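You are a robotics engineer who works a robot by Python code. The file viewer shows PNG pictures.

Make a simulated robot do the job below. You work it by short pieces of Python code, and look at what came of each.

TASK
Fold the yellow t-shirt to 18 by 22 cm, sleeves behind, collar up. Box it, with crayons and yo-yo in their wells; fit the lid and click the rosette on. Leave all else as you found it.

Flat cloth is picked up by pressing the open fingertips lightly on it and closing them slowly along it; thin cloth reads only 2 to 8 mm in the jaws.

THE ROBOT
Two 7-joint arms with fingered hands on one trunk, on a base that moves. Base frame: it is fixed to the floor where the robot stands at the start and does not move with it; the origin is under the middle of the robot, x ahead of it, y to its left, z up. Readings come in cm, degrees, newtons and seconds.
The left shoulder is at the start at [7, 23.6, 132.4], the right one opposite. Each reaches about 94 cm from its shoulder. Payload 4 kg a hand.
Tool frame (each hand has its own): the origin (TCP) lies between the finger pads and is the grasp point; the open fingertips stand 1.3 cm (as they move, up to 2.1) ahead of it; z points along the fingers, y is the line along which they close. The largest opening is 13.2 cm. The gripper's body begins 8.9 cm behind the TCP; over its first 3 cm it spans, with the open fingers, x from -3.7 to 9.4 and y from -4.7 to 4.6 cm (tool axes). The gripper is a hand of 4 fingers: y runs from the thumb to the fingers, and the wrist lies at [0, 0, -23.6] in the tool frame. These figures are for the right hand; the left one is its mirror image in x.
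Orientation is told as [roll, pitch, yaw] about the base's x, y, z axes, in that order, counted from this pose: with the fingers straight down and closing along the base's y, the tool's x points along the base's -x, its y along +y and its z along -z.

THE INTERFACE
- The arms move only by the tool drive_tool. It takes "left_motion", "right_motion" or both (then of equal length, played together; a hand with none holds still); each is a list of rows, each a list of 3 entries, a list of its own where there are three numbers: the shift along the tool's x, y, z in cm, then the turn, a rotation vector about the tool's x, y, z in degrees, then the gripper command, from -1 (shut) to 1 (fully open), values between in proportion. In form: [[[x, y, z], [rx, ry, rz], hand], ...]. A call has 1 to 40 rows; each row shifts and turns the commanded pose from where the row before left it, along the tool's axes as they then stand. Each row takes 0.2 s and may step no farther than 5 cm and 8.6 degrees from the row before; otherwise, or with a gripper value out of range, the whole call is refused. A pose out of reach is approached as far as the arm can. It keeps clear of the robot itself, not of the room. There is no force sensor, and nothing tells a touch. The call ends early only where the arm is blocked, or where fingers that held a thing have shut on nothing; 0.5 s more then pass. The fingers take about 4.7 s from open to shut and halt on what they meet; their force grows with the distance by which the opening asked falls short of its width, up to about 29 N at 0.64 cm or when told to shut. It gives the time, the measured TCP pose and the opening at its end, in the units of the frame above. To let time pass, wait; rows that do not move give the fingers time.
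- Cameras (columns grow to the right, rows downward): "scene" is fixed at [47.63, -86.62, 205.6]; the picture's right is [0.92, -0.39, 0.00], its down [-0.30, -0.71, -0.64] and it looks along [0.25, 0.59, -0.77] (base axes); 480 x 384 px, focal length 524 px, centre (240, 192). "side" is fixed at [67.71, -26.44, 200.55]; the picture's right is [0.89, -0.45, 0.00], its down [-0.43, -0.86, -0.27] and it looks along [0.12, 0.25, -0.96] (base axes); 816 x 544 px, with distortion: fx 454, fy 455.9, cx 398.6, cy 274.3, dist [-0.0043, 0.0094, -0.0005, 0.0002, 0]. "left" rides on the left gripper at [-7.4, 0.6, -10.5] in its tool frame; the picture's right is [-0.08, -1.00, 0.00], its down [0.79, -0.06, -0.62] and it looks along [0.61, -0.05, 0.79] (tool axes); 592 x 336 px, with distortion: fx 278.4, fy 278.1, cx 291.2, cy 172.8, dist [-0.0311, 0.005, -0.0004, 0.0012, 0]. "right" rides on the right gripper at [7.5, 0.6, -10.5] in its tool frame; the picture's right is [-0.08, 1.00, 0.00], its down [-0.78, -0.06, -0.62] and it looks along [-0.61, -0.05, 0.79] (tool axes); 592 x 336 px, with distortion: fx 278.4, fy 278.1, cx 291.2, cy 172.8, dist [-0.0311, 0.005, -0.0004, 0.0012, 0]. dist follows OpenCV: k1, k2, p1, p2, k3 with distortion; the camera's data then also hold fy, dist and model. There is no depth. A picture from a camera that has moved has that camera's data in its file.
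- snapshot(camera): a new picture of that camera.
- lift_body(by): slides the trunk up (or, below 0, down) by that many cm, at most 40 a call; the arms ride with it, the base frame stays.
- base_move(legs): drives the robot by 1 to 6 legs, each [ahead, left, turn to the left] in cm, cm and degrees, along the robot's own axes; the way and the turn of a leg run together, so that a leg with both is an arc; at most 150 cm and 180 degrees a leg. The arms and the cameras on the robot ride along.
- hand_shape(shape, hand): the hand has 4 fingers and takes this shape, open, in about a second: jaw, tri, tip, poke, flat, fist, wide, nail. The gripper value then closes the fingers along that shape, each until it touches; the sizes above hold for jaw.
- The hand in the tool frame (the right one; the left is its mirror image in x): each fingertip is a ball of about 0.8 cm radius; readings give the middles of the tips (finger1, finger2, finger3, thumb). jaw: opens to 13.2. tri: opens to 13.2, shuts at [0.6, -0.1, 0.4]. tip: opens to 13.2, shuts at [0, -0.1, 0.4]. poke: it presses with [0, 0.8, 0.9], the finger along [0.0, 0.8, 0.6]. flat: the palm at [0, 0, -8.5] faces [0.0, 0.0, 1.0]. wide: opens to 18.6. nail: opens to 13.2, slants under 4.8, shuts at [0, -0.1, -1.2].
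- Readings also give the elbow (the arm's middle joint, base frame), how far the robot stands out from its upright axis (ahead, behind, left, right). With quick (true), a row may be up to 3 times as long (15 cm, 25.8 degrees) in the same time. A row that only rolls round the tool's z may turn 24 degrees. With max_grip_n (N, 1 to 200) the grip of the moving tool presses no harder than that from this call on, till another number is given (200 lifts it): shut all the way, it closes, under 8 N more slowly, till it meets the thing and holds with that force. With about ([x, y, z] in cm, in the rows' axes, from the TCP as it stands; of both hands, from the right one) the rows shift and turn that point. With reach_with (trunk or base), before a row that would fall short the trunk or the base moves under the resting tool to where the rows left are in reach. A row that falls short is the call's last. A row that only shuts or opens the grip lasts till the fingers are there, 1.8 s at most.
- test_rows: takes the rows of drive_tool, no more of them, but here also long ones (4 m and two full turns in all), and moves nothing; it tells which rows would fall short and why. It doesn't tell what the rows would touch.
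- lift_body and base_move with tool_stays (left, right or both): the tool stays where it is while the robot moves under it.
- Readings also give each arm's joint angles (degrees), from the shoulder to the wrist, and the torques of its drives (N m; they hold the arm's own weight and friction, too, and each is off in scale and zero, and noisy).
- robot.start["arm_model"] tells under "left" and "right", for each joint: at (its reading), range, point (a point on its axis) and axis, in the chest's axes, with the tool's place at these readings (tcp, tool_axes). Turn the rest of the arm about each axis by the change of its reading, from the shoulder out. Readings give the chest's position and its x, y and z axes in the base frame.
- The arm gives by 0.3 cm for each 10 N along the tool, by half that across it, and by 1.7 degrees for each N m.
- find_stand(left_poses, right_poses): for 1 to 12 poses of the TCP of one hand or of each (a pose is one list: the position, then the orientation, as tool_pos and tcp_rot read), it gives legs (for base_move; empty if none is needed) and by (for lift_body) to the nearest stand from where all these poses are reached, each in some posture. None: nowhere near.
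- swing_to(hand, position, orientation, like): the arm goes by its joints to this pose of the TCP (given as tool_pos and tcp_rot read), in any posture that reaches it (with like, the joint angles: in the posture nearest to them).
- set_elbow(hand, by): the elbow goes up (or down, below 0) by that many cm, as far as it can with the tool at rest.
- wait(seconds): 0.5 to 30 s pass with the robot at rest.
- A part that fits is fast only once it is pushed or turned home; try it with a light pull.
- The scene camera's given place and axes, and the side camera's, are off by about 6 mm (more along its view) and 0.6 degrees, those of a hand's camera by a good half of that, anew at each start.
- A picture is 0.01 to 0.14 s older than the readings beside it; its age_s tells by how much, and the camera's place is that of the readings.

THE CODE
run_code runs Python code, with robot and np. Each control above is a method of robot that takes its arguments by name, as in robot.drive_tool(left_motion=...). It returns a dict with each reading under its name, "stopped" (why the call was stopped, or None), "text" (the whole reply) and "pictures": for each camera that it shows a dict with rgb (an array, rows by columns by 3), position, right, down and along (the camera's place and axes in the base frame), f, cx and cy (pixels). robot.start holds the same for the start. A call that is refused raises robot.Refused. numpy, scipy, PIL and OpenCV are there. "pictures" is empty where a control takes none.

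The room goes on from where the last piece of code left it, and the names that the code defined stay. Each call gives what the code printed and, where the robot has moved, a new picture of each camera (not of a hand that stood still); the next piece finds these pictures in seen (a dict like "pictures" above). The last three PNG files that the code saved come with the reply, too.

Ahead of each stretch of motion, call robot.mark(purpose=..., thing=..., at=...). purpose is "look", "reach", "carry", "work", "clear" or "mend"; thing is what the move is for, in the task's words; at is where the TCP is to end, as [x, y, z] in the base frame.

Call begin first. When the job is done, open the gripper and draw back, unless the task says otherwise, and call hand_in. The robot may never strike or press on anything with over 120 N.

Request:
begin()

```text
The code runs in /workdir/runs/start0.
t: 0.0
left_tool_pos: [63.62, 25.4, 102.73]
left_tcp_rot: [-0.2, -0.2, 0.0]
left_width: 13.17
left_shape: jaw
left_fingertips: [[-2.31, 7.45, 0.45], [-0.04, 7.44, 0.44], [2.25, 7.42, 0.56], [0.06, -7.6, 0.4]]
left_joint angles: [115.9, -19.9, 137.7, 78.4, 56.6, 30.6, -57.5]
left_joint torques: [21.82, 1.13, -4.57, -5.72, 0.13, -0.4, -0.16]
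left_elbow: [38.0, 13.7, 144.91]
right_tool_pos: [45.84, -16.66, 109.98]
right_tcp_rot: [-0.2, -0.1, -0.3]
right_width: 13.17
right_shape: jaw
right_fingertips: [[2.23, 7.38, 0.46], [-0.05, 7.38, 0.49], [-2.25, 7.4, 0.55], [0.1, -7.56, 0.43]]
right_joint angles: [126.1, 34.9, -118.4, 120.2, -70.1, 21.6, 82.1]
right_joint torques: [13.02, -1.72, 7.12, -2.42, 0.12, -0.11, -0.16]
right_elbow: [32.19, -41.21, 148.9]
trunk travel left (down, up): [-80.3, 13.7]
robot x, y, heading: [-0.02, 0.03, -0.1]
stands out: [74.0, 29.0, 34.0, 49.0]
chest position: [0.54, -0.06, 132.36]
chest axes: [[1.0, -0.0001, -0.004], [0.0001, 1.0, 0.0005], [0.004, -0.0005, 1.0]]
at 0 s; pictures: scene, right, left, side
```

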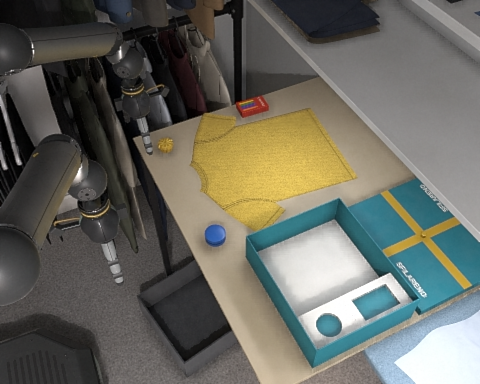

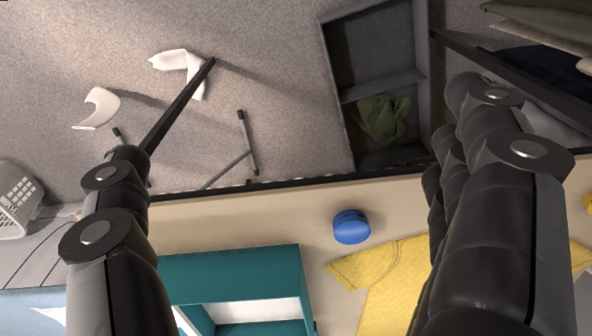

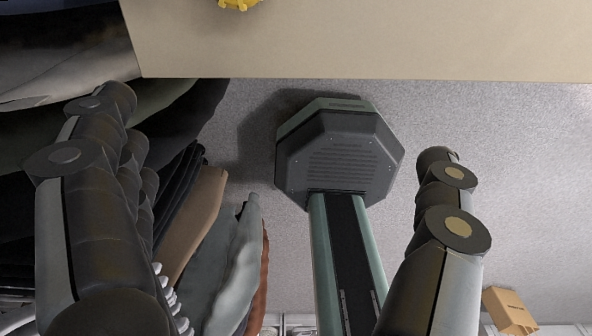

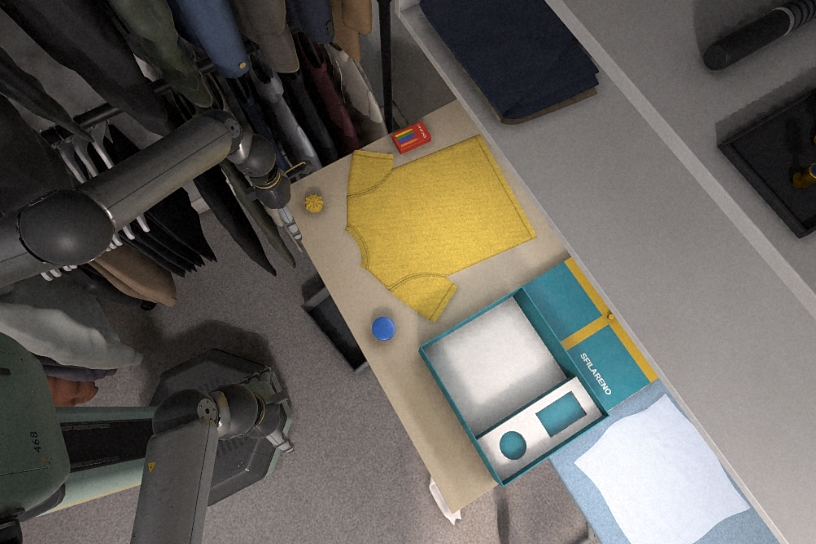

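```python
import numpy as np, cv2, json
from PIL import Image
st=robot.start
print(st.keys())
for k,p in st['pictures'].items():
    print(k,{a:(b if a!='rgb' else b.shape) for a,b in p.items()})
print(json.dumps(st['arm_model'],default=str))
print(st['text'])
def crop(p,x0,y0,x1,y1,s,name):
    im=p['rgb'] if isinstance(p,dict) else p
    c=np.ascontiguousarray(im[y0:y1,x0:x1])
    c=cv2.resize(c,None,fx=s,fy=s,interpolation=cv2.INTER_CUBIC)
    Image.fromarray(c).save(name)
P0=st['pictures']
crop(P0['side'],270,90,690,530,2.6,'a.png')
crop(P0['scene'],120,60,480,384,3.2,'b.png')
```

```text
dict_keys(['stopped', 'text', 't', 'left_tool_pos', 'left_tcp_rot', 'left_width', 'left_shape', 'left_fingertips', 'left_joint angles', 'left_joint torques', 'left_elbow', 'right_tool_pos', 'right_tcp_rot', 'right_width', 'right_shape', 'right_fingertips', 'right_joint angles', 'right_joint torques', 'right_elbow', 'trunk travel left (down, up)', 'robot x, y, heading', 'stands out', 'chest position', 'chest axes', 'pictures', 'arm_model'])
scene {'position': array([ 47.63, -86.62, 205.6 ]), 'right': array([ 0.919 , -0.3943,  0.    ]), 'down': array([-0.303 , -0.7063, -0.6398]), 'along': array([ 0.2522,  0.5879, -0.7686]), 'f': 524.1, 'cx': 240.0, 'cy': 192.0, 'age_s': 0.049, 'rgb': (384, 480, 3)}
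right {'position': array([ 38.39, -15.98, 120.44]), 'right': array([ 0.0834,  0.9965, -0.0044]), 'down': array([ 0.7837, -0.063 ,  0.6179]), 'along': array([ 0.6154, -0.055 , -0.7862]), 'f': 278.4, 'cx': 291.2, 'cy': 172.8, 'fy': 278.1, 'dist': array([-0.0311,  0.005 , -0.0004,  0.0012,  0.    ]), 'model': 'radial', 'age_s': 0.023, 'rgb': (336, 592, 3)}
left {'position': array([ 70.99,  26.02, 113.23]), 'right': array([ 0.0769, -0.997 ,  0.0044]), 'down': array([-0.7869, -0.058 ,  0.6143]), 'along': array([-0.6122, -0.0507, -0.789 ]), 'f': 278.4, 'cx': 291.2, 'cy': 172.8, 'fy': 278.1, 'dist': array([-0.0311,  0.005 , -0.0004,  0.0012,  0.    ]), 'model': 'radial', 'age_s': 0.055, 'rgb': (336, 592, 3)}
side {'position': array([ 67.71, -26.44, 200.55]), 'right': array([ 0.8946, -0.4469,  0.    ]), 'down': array([-0.4297, -0.8601, -0.2747]), 'along': array([ 0.1228,  0.2458, -0.9615]), 'f': 454.0, 'cx': 398.6, 'cy': 274.3, 'fy': 455.9, 'dist': array([-0.0043,  0.0094, -0.0005,  0.0002,  0.    ]), 'model': 'radial', 'age_s': 0.052, 'rgb': (544, 816, 3)}
{"left": {"at": [115.94, -19.88, 137.69, 78.36, 56.63, 30.61, -57.47], "range": [[-66.0, 170.0], [-23.0, 147.0], [-147.0, 147.0], [2.0, 144.0], [-84.0, 84.0], [-115.0, 115.0], [-172.0, 172.0]], "point": [[6.47, 16.29, 0.05], [6.47, 23.61, 0.04], [15.27, 20.07, 4.37], [37.46, 13.8, 12.69], [59.07, 27.79, 1.21], [62.52, 25.61, -5.49], [62.59, 25.58, -10.99]], "axis": [[0.0, -1.0, 0.0005], [-0.441, 0.0004, 0.8975], [-0.844, 0.3398, -0.4149], [-0.0712, 0.6958, 0.7147], [-0.7194, 0.4605, -0.52], [0.5379, 0.843, 0.0023], [-0.0119, 0.0048, 0.9999]], "slides": [false, false, false, false, false, false, false], "tcp": [62.8, 25.5, -29.12], "tool_axes": [[-0.9999, 0.0001, -0.0119], [0.0002, 1.0, -0.0048], [0.0119, -0.0048, -0.9999]]},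 "right": {"at": [126.12, 34.89, -118.42, 120.19, -70.11, 21.58, 82.06], "range": [[-66.0, 170.0], [-23.0, 147.0], [-147.0, 147.0], [2.0, 144.0], [-84.0, 84.0], [-115.0, 115.0], [-172.0, 172.0]], "point": [[6.47, -16.16, 0.06], [6.47, -23.49, 0.07], [13.35, -29.45, 5.13], [31.58, -41.09, 16.69], [41.79, -15.98, 8.95], [44.72, -16.43, 1.69], [44.77, -16.46, -3.81]], "axis": [[0.0, -1.0, 0.0005], [0.5927, -0.0004, -0.8055], [0.6607, -0.5718, 0.4864], [-0.3019, 0.3908, 0.8696], [0.9166, -0.1316, 0.3774], [0.1436, 0.9896, -0.0037], [0.0097, -0.0052, -0.9999]], "slides": [false, false, false, false, false, false, false], "tcp": [44.95, -16.55, -21.95], "tool_axes": [[-0.9999, 0.0054, -0.0098], [0.0055, 1.0, -0.0051], [0.0097, -0.0052, -0.9999]]}}
t: 0.0
left_tool_pos: [63.62, 25.4, 102.73]
left_tcp_rot: [-0.2, -0.2, 0.0]
left_width: 13.17
left_shape: jaw
left_fingertips: [[-2.31, 7.45, 0.45], [-0.04, 7.44, 0.44], [2.25, 7.42, 0.56], [0.06, -7.6, 0.4]]
left_joint angles: [115.9, -19.9, 137.7, 78.4, 56.6, 30.6, -57.5]
left_joint torques: [21.82, 1.13, -4.57, -5.72, 0.13, -0.4, -0.16]
left_elbow: [38.0, 13.7, 144.91]
right_tool_pos: [45.84, -16.66, 109.98]
right_tcp_rot: [-0.2, -0.1, -0.3]
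right_width: 13.17
right_shape: jaw
right_fingertips: [[2.23, 7.38, 0.46], [-0.05, 7.38, 0.49], [-2.25, 7.4, 0.55], [0.1, -7.56, 0.43]]
right_joint angles: [126.1, 34.9, -118.4, 120.2, -70.1, 21.6, 82.1]
right_joint torques: [13.02, -1.72, 7.12, -2.42, 0.12, -0.11, -0.16]
right_elbow: [32.19, -41.21, 148.9]
trunk travel left (down, up): [-80.3, 13.7]
robot x, y, heading: [-0.02, 0.03, -0.1]
stands out: [74.0, 29.0, 34.0, 49.0]
chest position: [0.54, -0.06, 132.36]
chest axes: [[1.0, -0.0001, -0.004], [0.0001, 1.0, 0.0005], [0.004, -0.0005, 1.0]]
at 0 s; pictures: a.png, b.png
```

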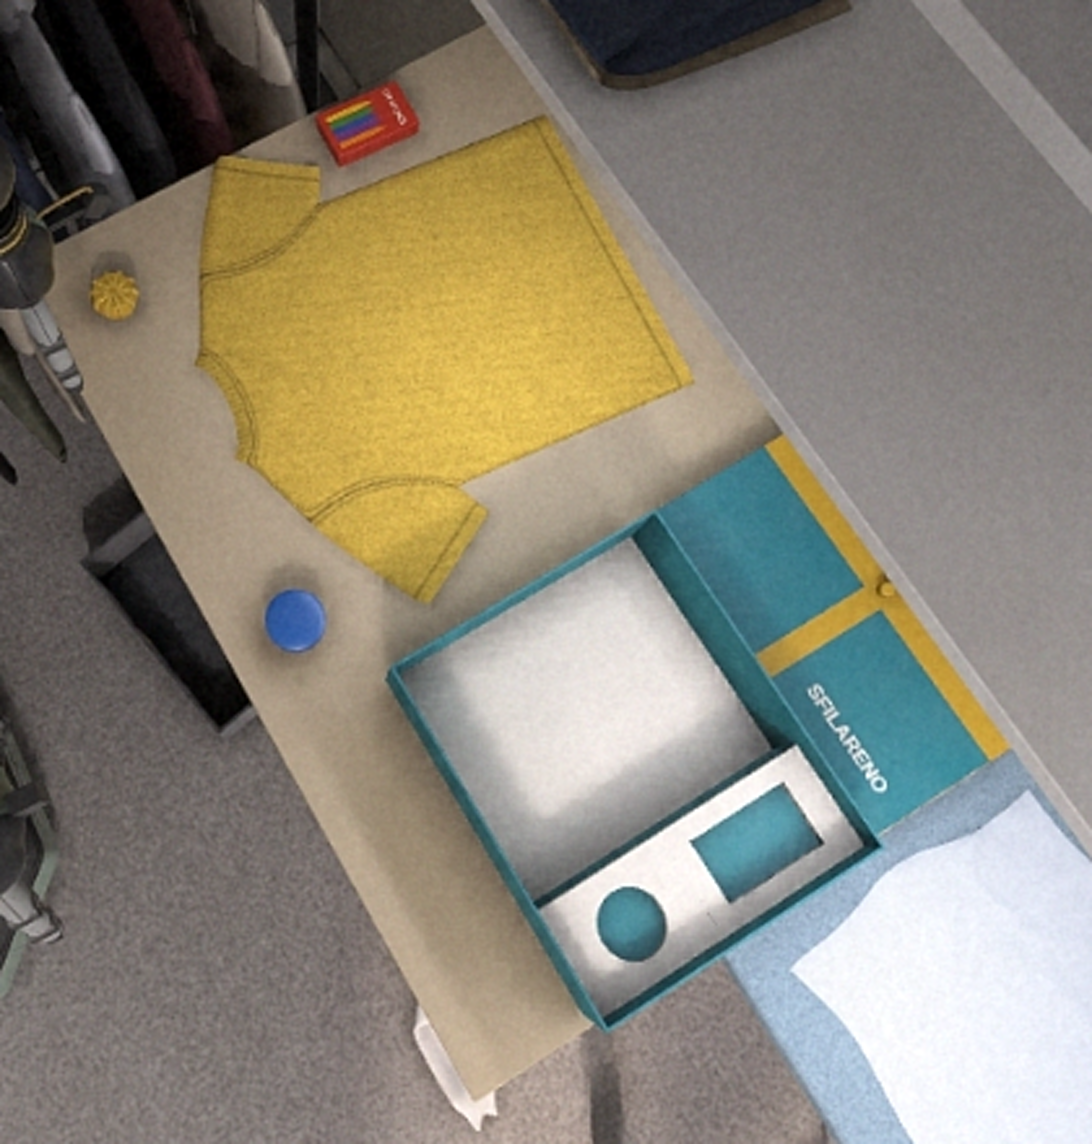

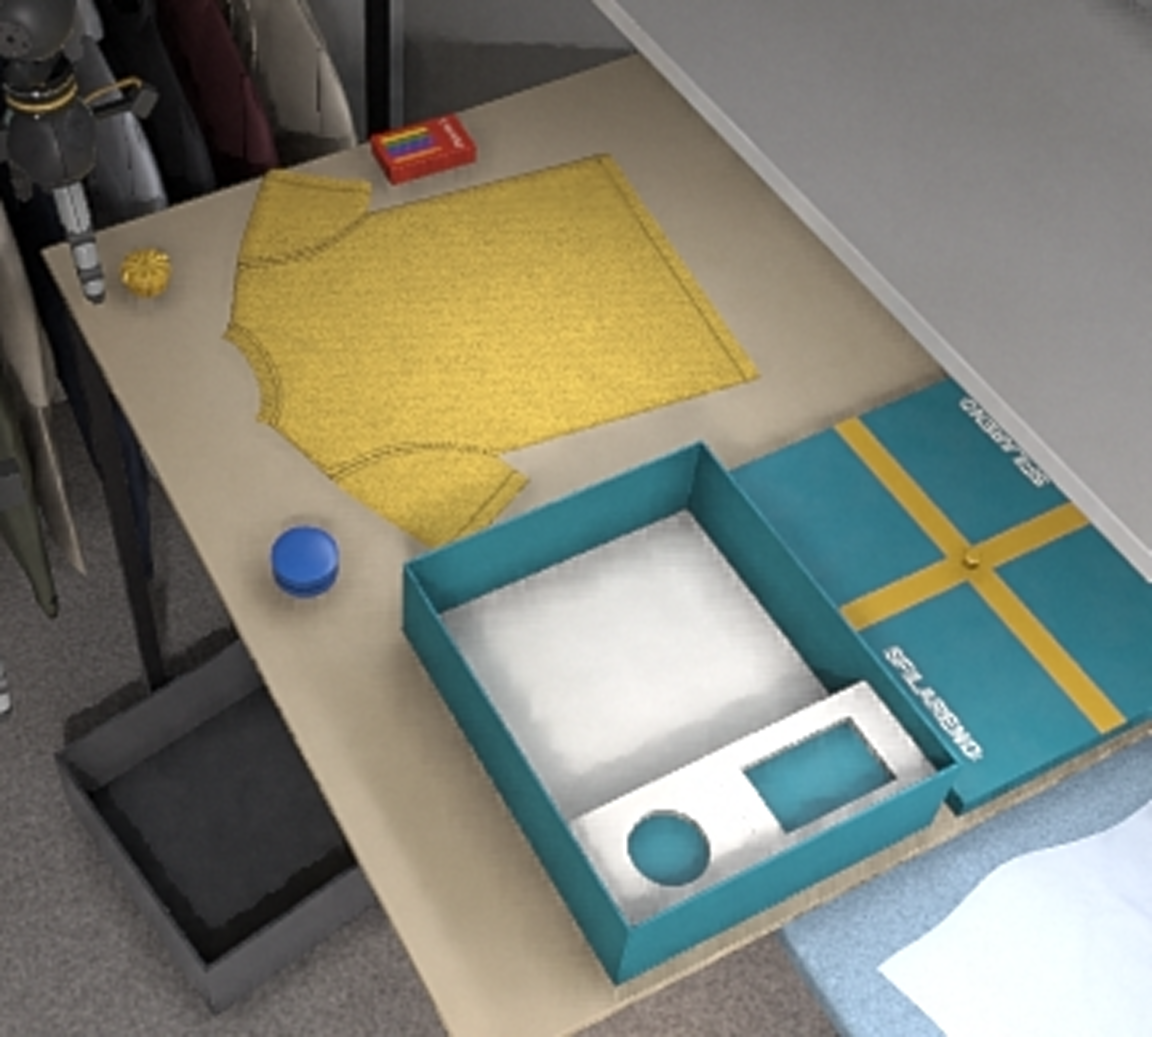

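```python
from scipy.spatial.transform import Rotation as Rot
def Kd(p):
    K=np.array([[p['f'],0,p['cx']],[0,p.get('fy',p['f']),p['cy']],[0,0,1.]])
    d=np.array(p.get('dist',np.zeros(5)),float)
    return K,d
def Rc(p): return np.array([p['right'],p['down'],p['along']],float)
def ray(p,uv):
    K,d=Kd(p)
    n=cv2.undistortPoints(np.array(uv,float).reshape(1,1,2),K,d).ravel()
    v=Rc(p).T@np.array([n[0],n[1],1.]); return np.array(p['position'],float),v/np.linalg.norm(v)
def proj(p,X):
    K,d=Kd(p); X=np.array(X,float).reshape(-1,3)
    c=(X-p['position'])@Rc(p).T
    uv,_=cv2.projectPoints(c,np.zeros(3),np.zeros(3),K,d); return uv.reshape(-1,2)
def onz(p,uv,z):
    o,v=ray(p,uv); return o+v*(z-o[2])/v[2]
def tri(*pairs):
    A=np.zeros((3,3));b=np.zeros(3);rs=[]
    for p,uv in pairs:
        o,v=ray(p,uv);M=np.eye(3)-np.outer(v,v);A+=M;b+=M@o;rs.append((o,M))
    X=np.linalg.solve(A,b)
    return X,[round(float(np.linalg.norm(M@(X-o))),2) for o,M in rs]
def gcrop(p,x0,y0,x1,y1,s,name,step=10,pts=None):
    im=p['rgb'] if isinstance(p,dict) else p
    c=np.ascontiguousarray(im[y0:y1,x0:x1])
    c=cv2.resize(c,None,fx=s,fy=s,interpolation=cv2.INTER_CUBIC)
    for x in range((x0//step+1)*step,x1,step):
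        X=int((x-x0+0.5)*s); cv2.line(c,(X,0),(X,8),(255,255,255),1); 
        if (x//step)%2==0: cv2.putText(c,str(x),(X-12,20),0,0.4,(255,255,255),1)
    for y in range((y0//step+1)*step,y1,step):
        Y=int((y-y0+0.5)*s); cv2.line(c,(0,Y),(8,Y),(255,255,255),1)
        if (y//step)%2==0: cv2.putText(c,str(y),(10,Y+4),0,0.4,(255,255,255),1)
    if pts is not None:
        for u,v in pts:
            cv2.circle(c,(int((u-x0+.5)*s),int((v-y0+.5)*s)),3,(255,0,255),1)
    Image.fromarray(c).save(name)
np.set_printoptions(precision=2,suppress=True,linewidth=150)
S=P0['side'];C=P0['scene']
def sa(u,v): return (270+(u+.5)/2.6-.5,90+(v+.5)/2.6-.5)
def cb(u,v): return (120+(u+.5)/3.2-.5,60+(v+.5)/3.2-.5)
pts={'hemL':((546,115),(609,153)),'hemR':((693,382),(760,377)),'slL_out':((218,155),(271,169)),'slL_in':((321,166),(371,183)),'pitL':((320,202),(369,212)),
'neckL':((195,359),(223,333)),'neckR':((238,459),(258,419)),'slR_in':((488,512),(529,482)),'pitR':((461,484),(501,455)),
'boxFL':((388,670),(404,564)),'boxBL':((659,513),(702,442)),'boxBR':((882,846),(958,764)),'boxFR':((606,1030),(627,929)),
'stud':((886,588),(971,559)),'yoyo':((295,620),(305,556)),'ros':((114,294),(146,271)),
'insBL':((795,744),(865,681)),'insFL':((541,907),(571,822)),'wellC':((631,923),(668,847)),
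'w1':((691,841),(743,768)),'w2':((785,782),(852,717)),'w3':((824,843),(896,777)),'w4':((732,903),(786,833)),'floorBL':((634,537),(687,510)),
'cr1':((317,115),(371,139)),'cr2':((396,81),(455,114)),'cr3':((418,121),(476,146)),'cr4':((338,155),(392,171)),'ribR':((996,754),(1114,726))}
for k,(a,b) in pts.items():
    print(k,*tri((S,sa(*a)),(C,cb(*b))))
```

```text
hemL [122.37  29.28  86.83] [0.83, 0.83]
hemR [120.31  -4.7   87.22] [0.72, 0.72]
slL_out [87.83 39.72 88.45] [0.99, 0.99]
slL_in [97.06 34.12 87.78] [0.72, 0.72]
pitL [95.17 30.38 87.6 ] [0.79, 0.79]
neckL [75.66 19.75 88.37] [0.74, 0.74]
neckR [74.98  8.17 88.61] [0.67, 0.67]
slR_in [94.84 -7.41 87.47] [0.65, 0.65]
pitR [93.81 -3.73 87.61] [0.69, 0.69]
boxFL [ 78.   -17.71  97.88] [0.74, 0.74]
boxBL [106.12 -15.99  97.32] [0.46, 0.46]
boxBR [108.21 -49.09  96.92] [0.42, 0.42]
boxFR [ 80.22 -50.8   97.62] [0.37, 0.37]
stud [124.39 -31.21  90.02] [0.49, 0.49]
yoyo [72.92 -9.02 90.55] [0.65, 0.65]
ros [71.16 29.23 89.81] [0.79, 0.79]
insBL [107.56 -39.18  93.62] [0.56, 0.56]
insFL [ 80.89 -40.96  94.44] [0.82, 0.82]
wellC [ 86.79 -45.41  94.13] [0.46, 0.46]
w1 [ 94.92 -42.04  94.01] [0.56, 0.56]
w2 [104.9  -41.51  93.74] [0.5, 0.5]
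w3 [104.92 -47.24  94.21] [0.42, 0.42]
w4 [ 95.21 -47.84  94.14] [0.37, 0.37]
floorBL [106.15 -16.03  87.93] [0.47, 0.47]
cr1 [99.12 39.12 89.06] [0.77, 0.77]
cr2 [108.63  38.84  89.44] [0.85, 0.85]
cr3 [108.6   33.56  89.19] [0.87, 0.87]
cr4 [99.13 33.84 88.9 ] [0.88, 0.88]
ribR [125.08 -48.67  89.77] [0.66, 0.66]
at 0 s; pictures: none, as the robot has not moved
```

```python
ims={}
for cam in ['side','scene','left','right']:
    acc=[]
    for i in range(4):
        r=robot.snapshot(camera=cam)
        acc.append(r['pictures'][cam]['rgb'].astype(float))
    print(cam,np.abs(acc[0]-acc[1]).mean(),np.abs(acc[0]-P0[cam]['rgb']).mean(), r['t'] if 't' in r else r.keys())
    ims[cam]=np.mean(acc,0)
    P0[cam]['rgb']=ims[cam].round().astype(np.uint8)
gcrop(P0['right'],130,150,470,336,3.5,'a.png')
gcrop(P0['left'],80,0,330,120,4,'b.png')
gcrop(P0['side'],280,110,560,340,4.5,'c.png')
```

```text
side 2.789641454008074 2.7973413170415227 dict_keys(['stopped', 'text', 'taken', 'pictures'])
scene 0.9485658998842592 0.9540690104166667 dict_keys(['stopped', 'text', 'taken', 'pictures'])
left 16.339798503861005 7.242631582475332 dict_keys(['stopped', 'text', 'taken', 'pictures'])
right 2.408078279172029 12.737259022415273 dict_keys(['stopped', 'text', 'taken', 'pictures'])
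at 0 s; pictures: a.png, b.png, c.png
```

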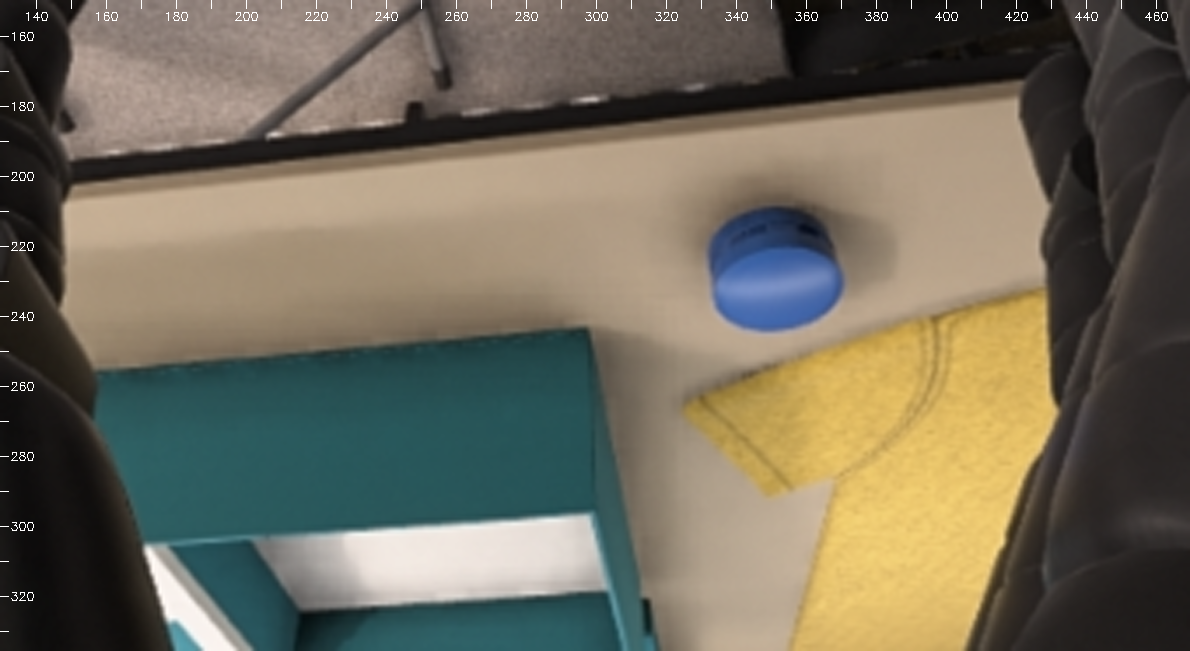

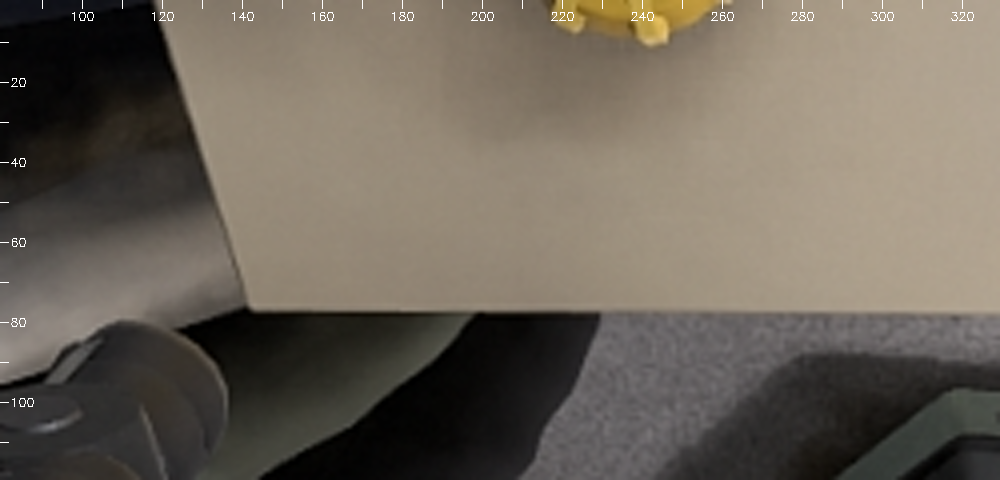

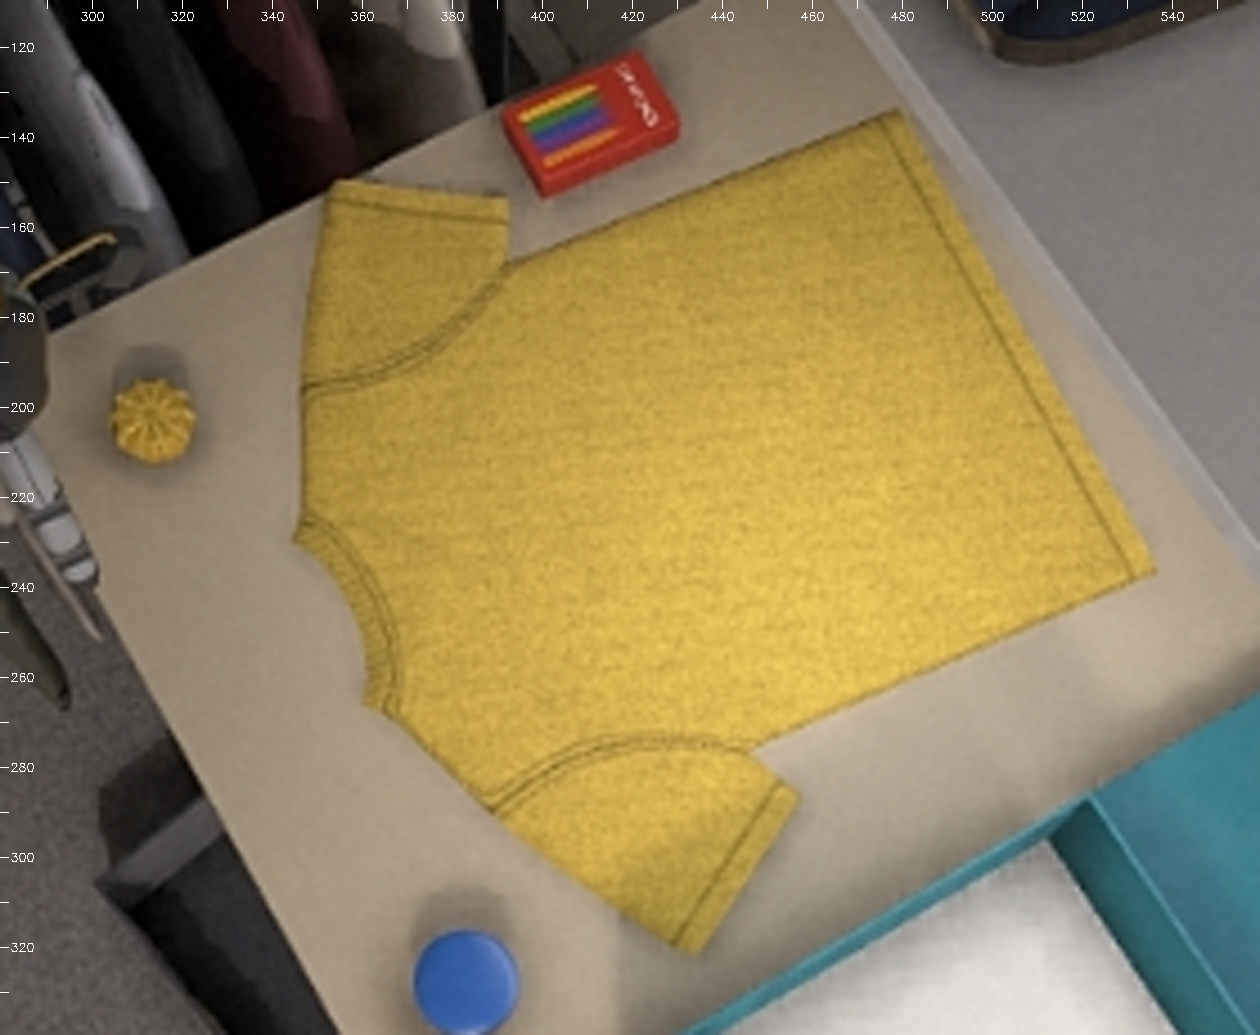

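```python
gcrop(P0['side'],405,245,675,525,4.5,'a.png')
gcrop(P0['scene'],125,80,385,260,5,'b.png')
gcrop(P0['scene'],235,170,480,384,5,'c.png')
```

```text
at 0 s; pictures: a.png, b.png, c.png
```

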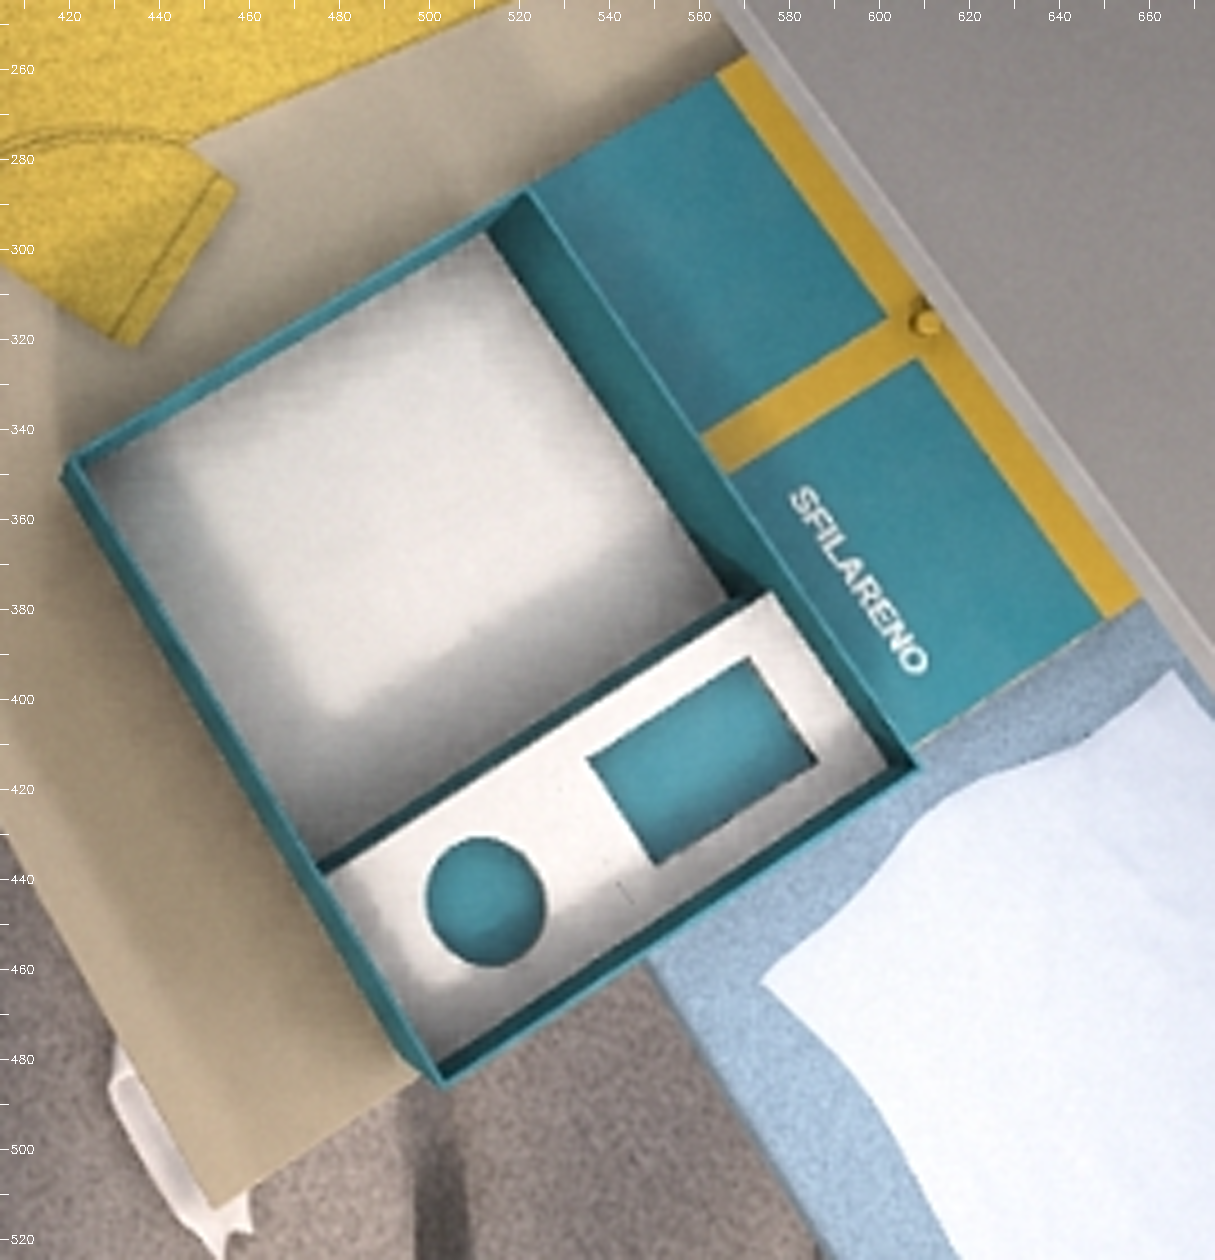

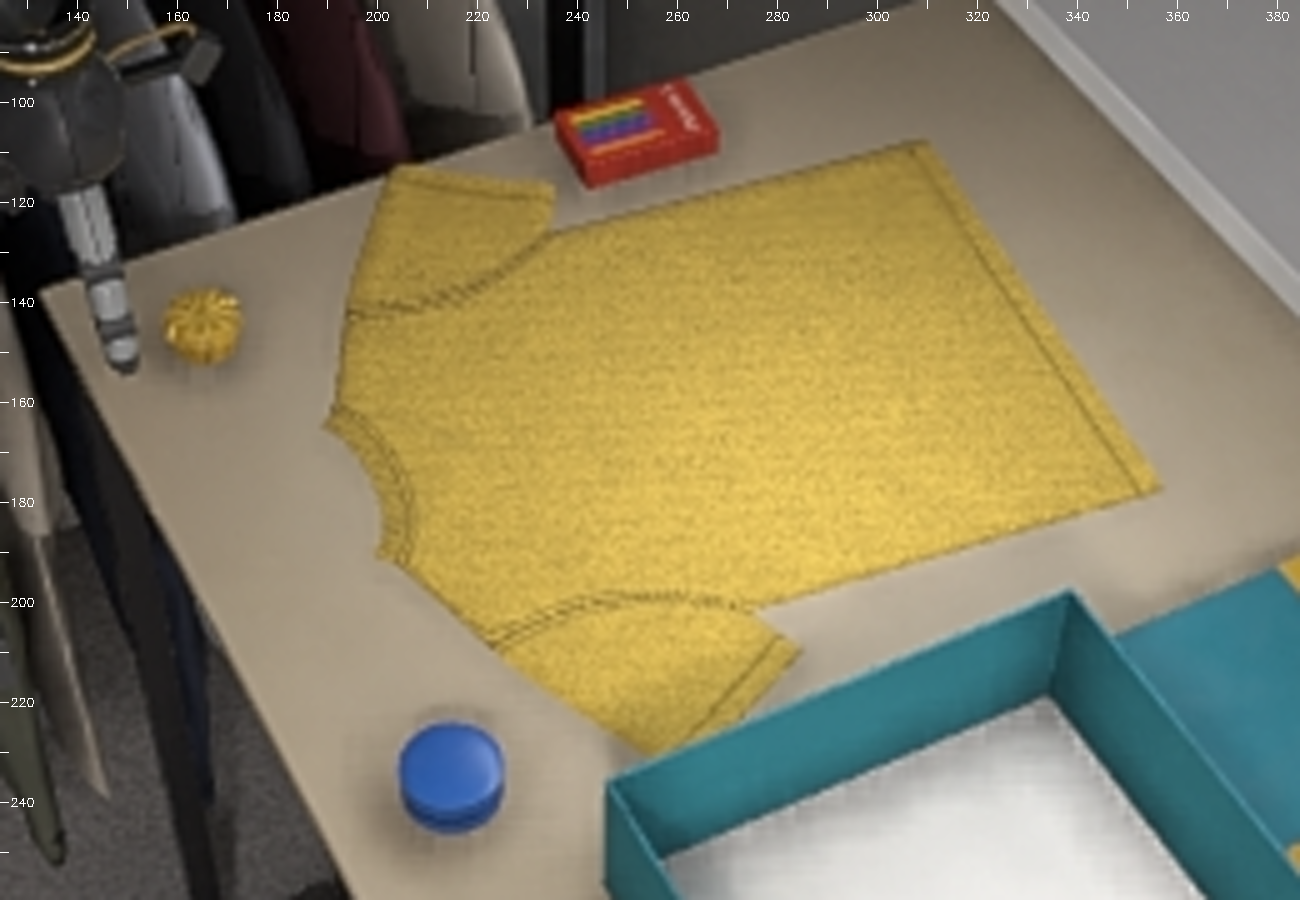

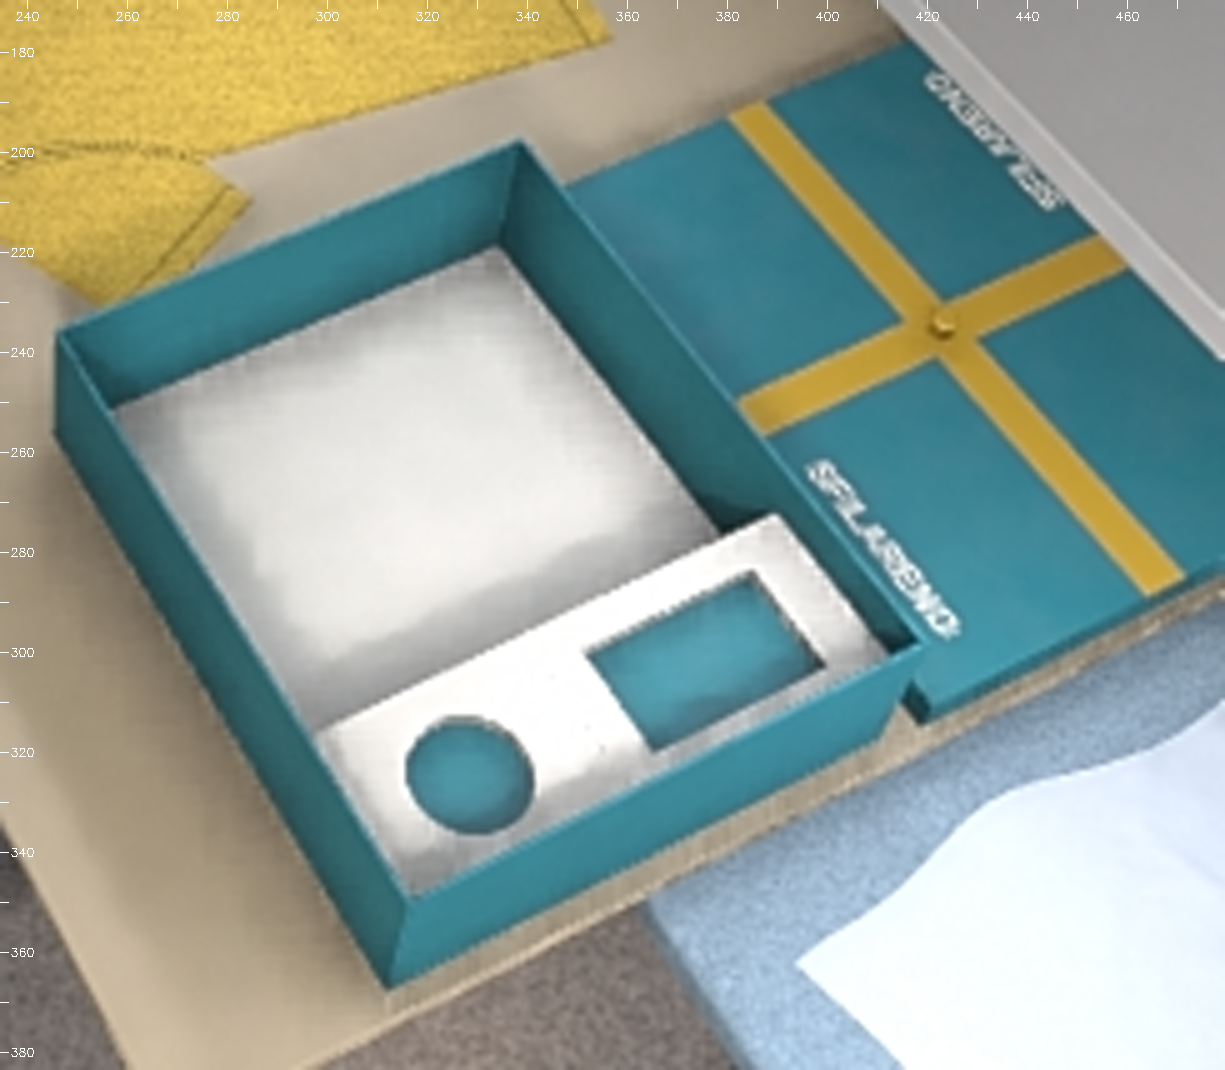

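```python
def gam(p,g=0.6): return (255*(p['rgb']/255.)**g).astype(np.uint8)
gcrop(gam(P0['side']),0,80,420,544,2.6,'a.png',step=20)
gcrop(gam(P0['scene']),0,0,480,384,2.6,'b.png',step=20)
gcrop(gam(P0['right']),0,0,592,336,2.2,'c.png',step=20)
```

```text
at 0 s; pictures: a.png, b.png, c.png
```

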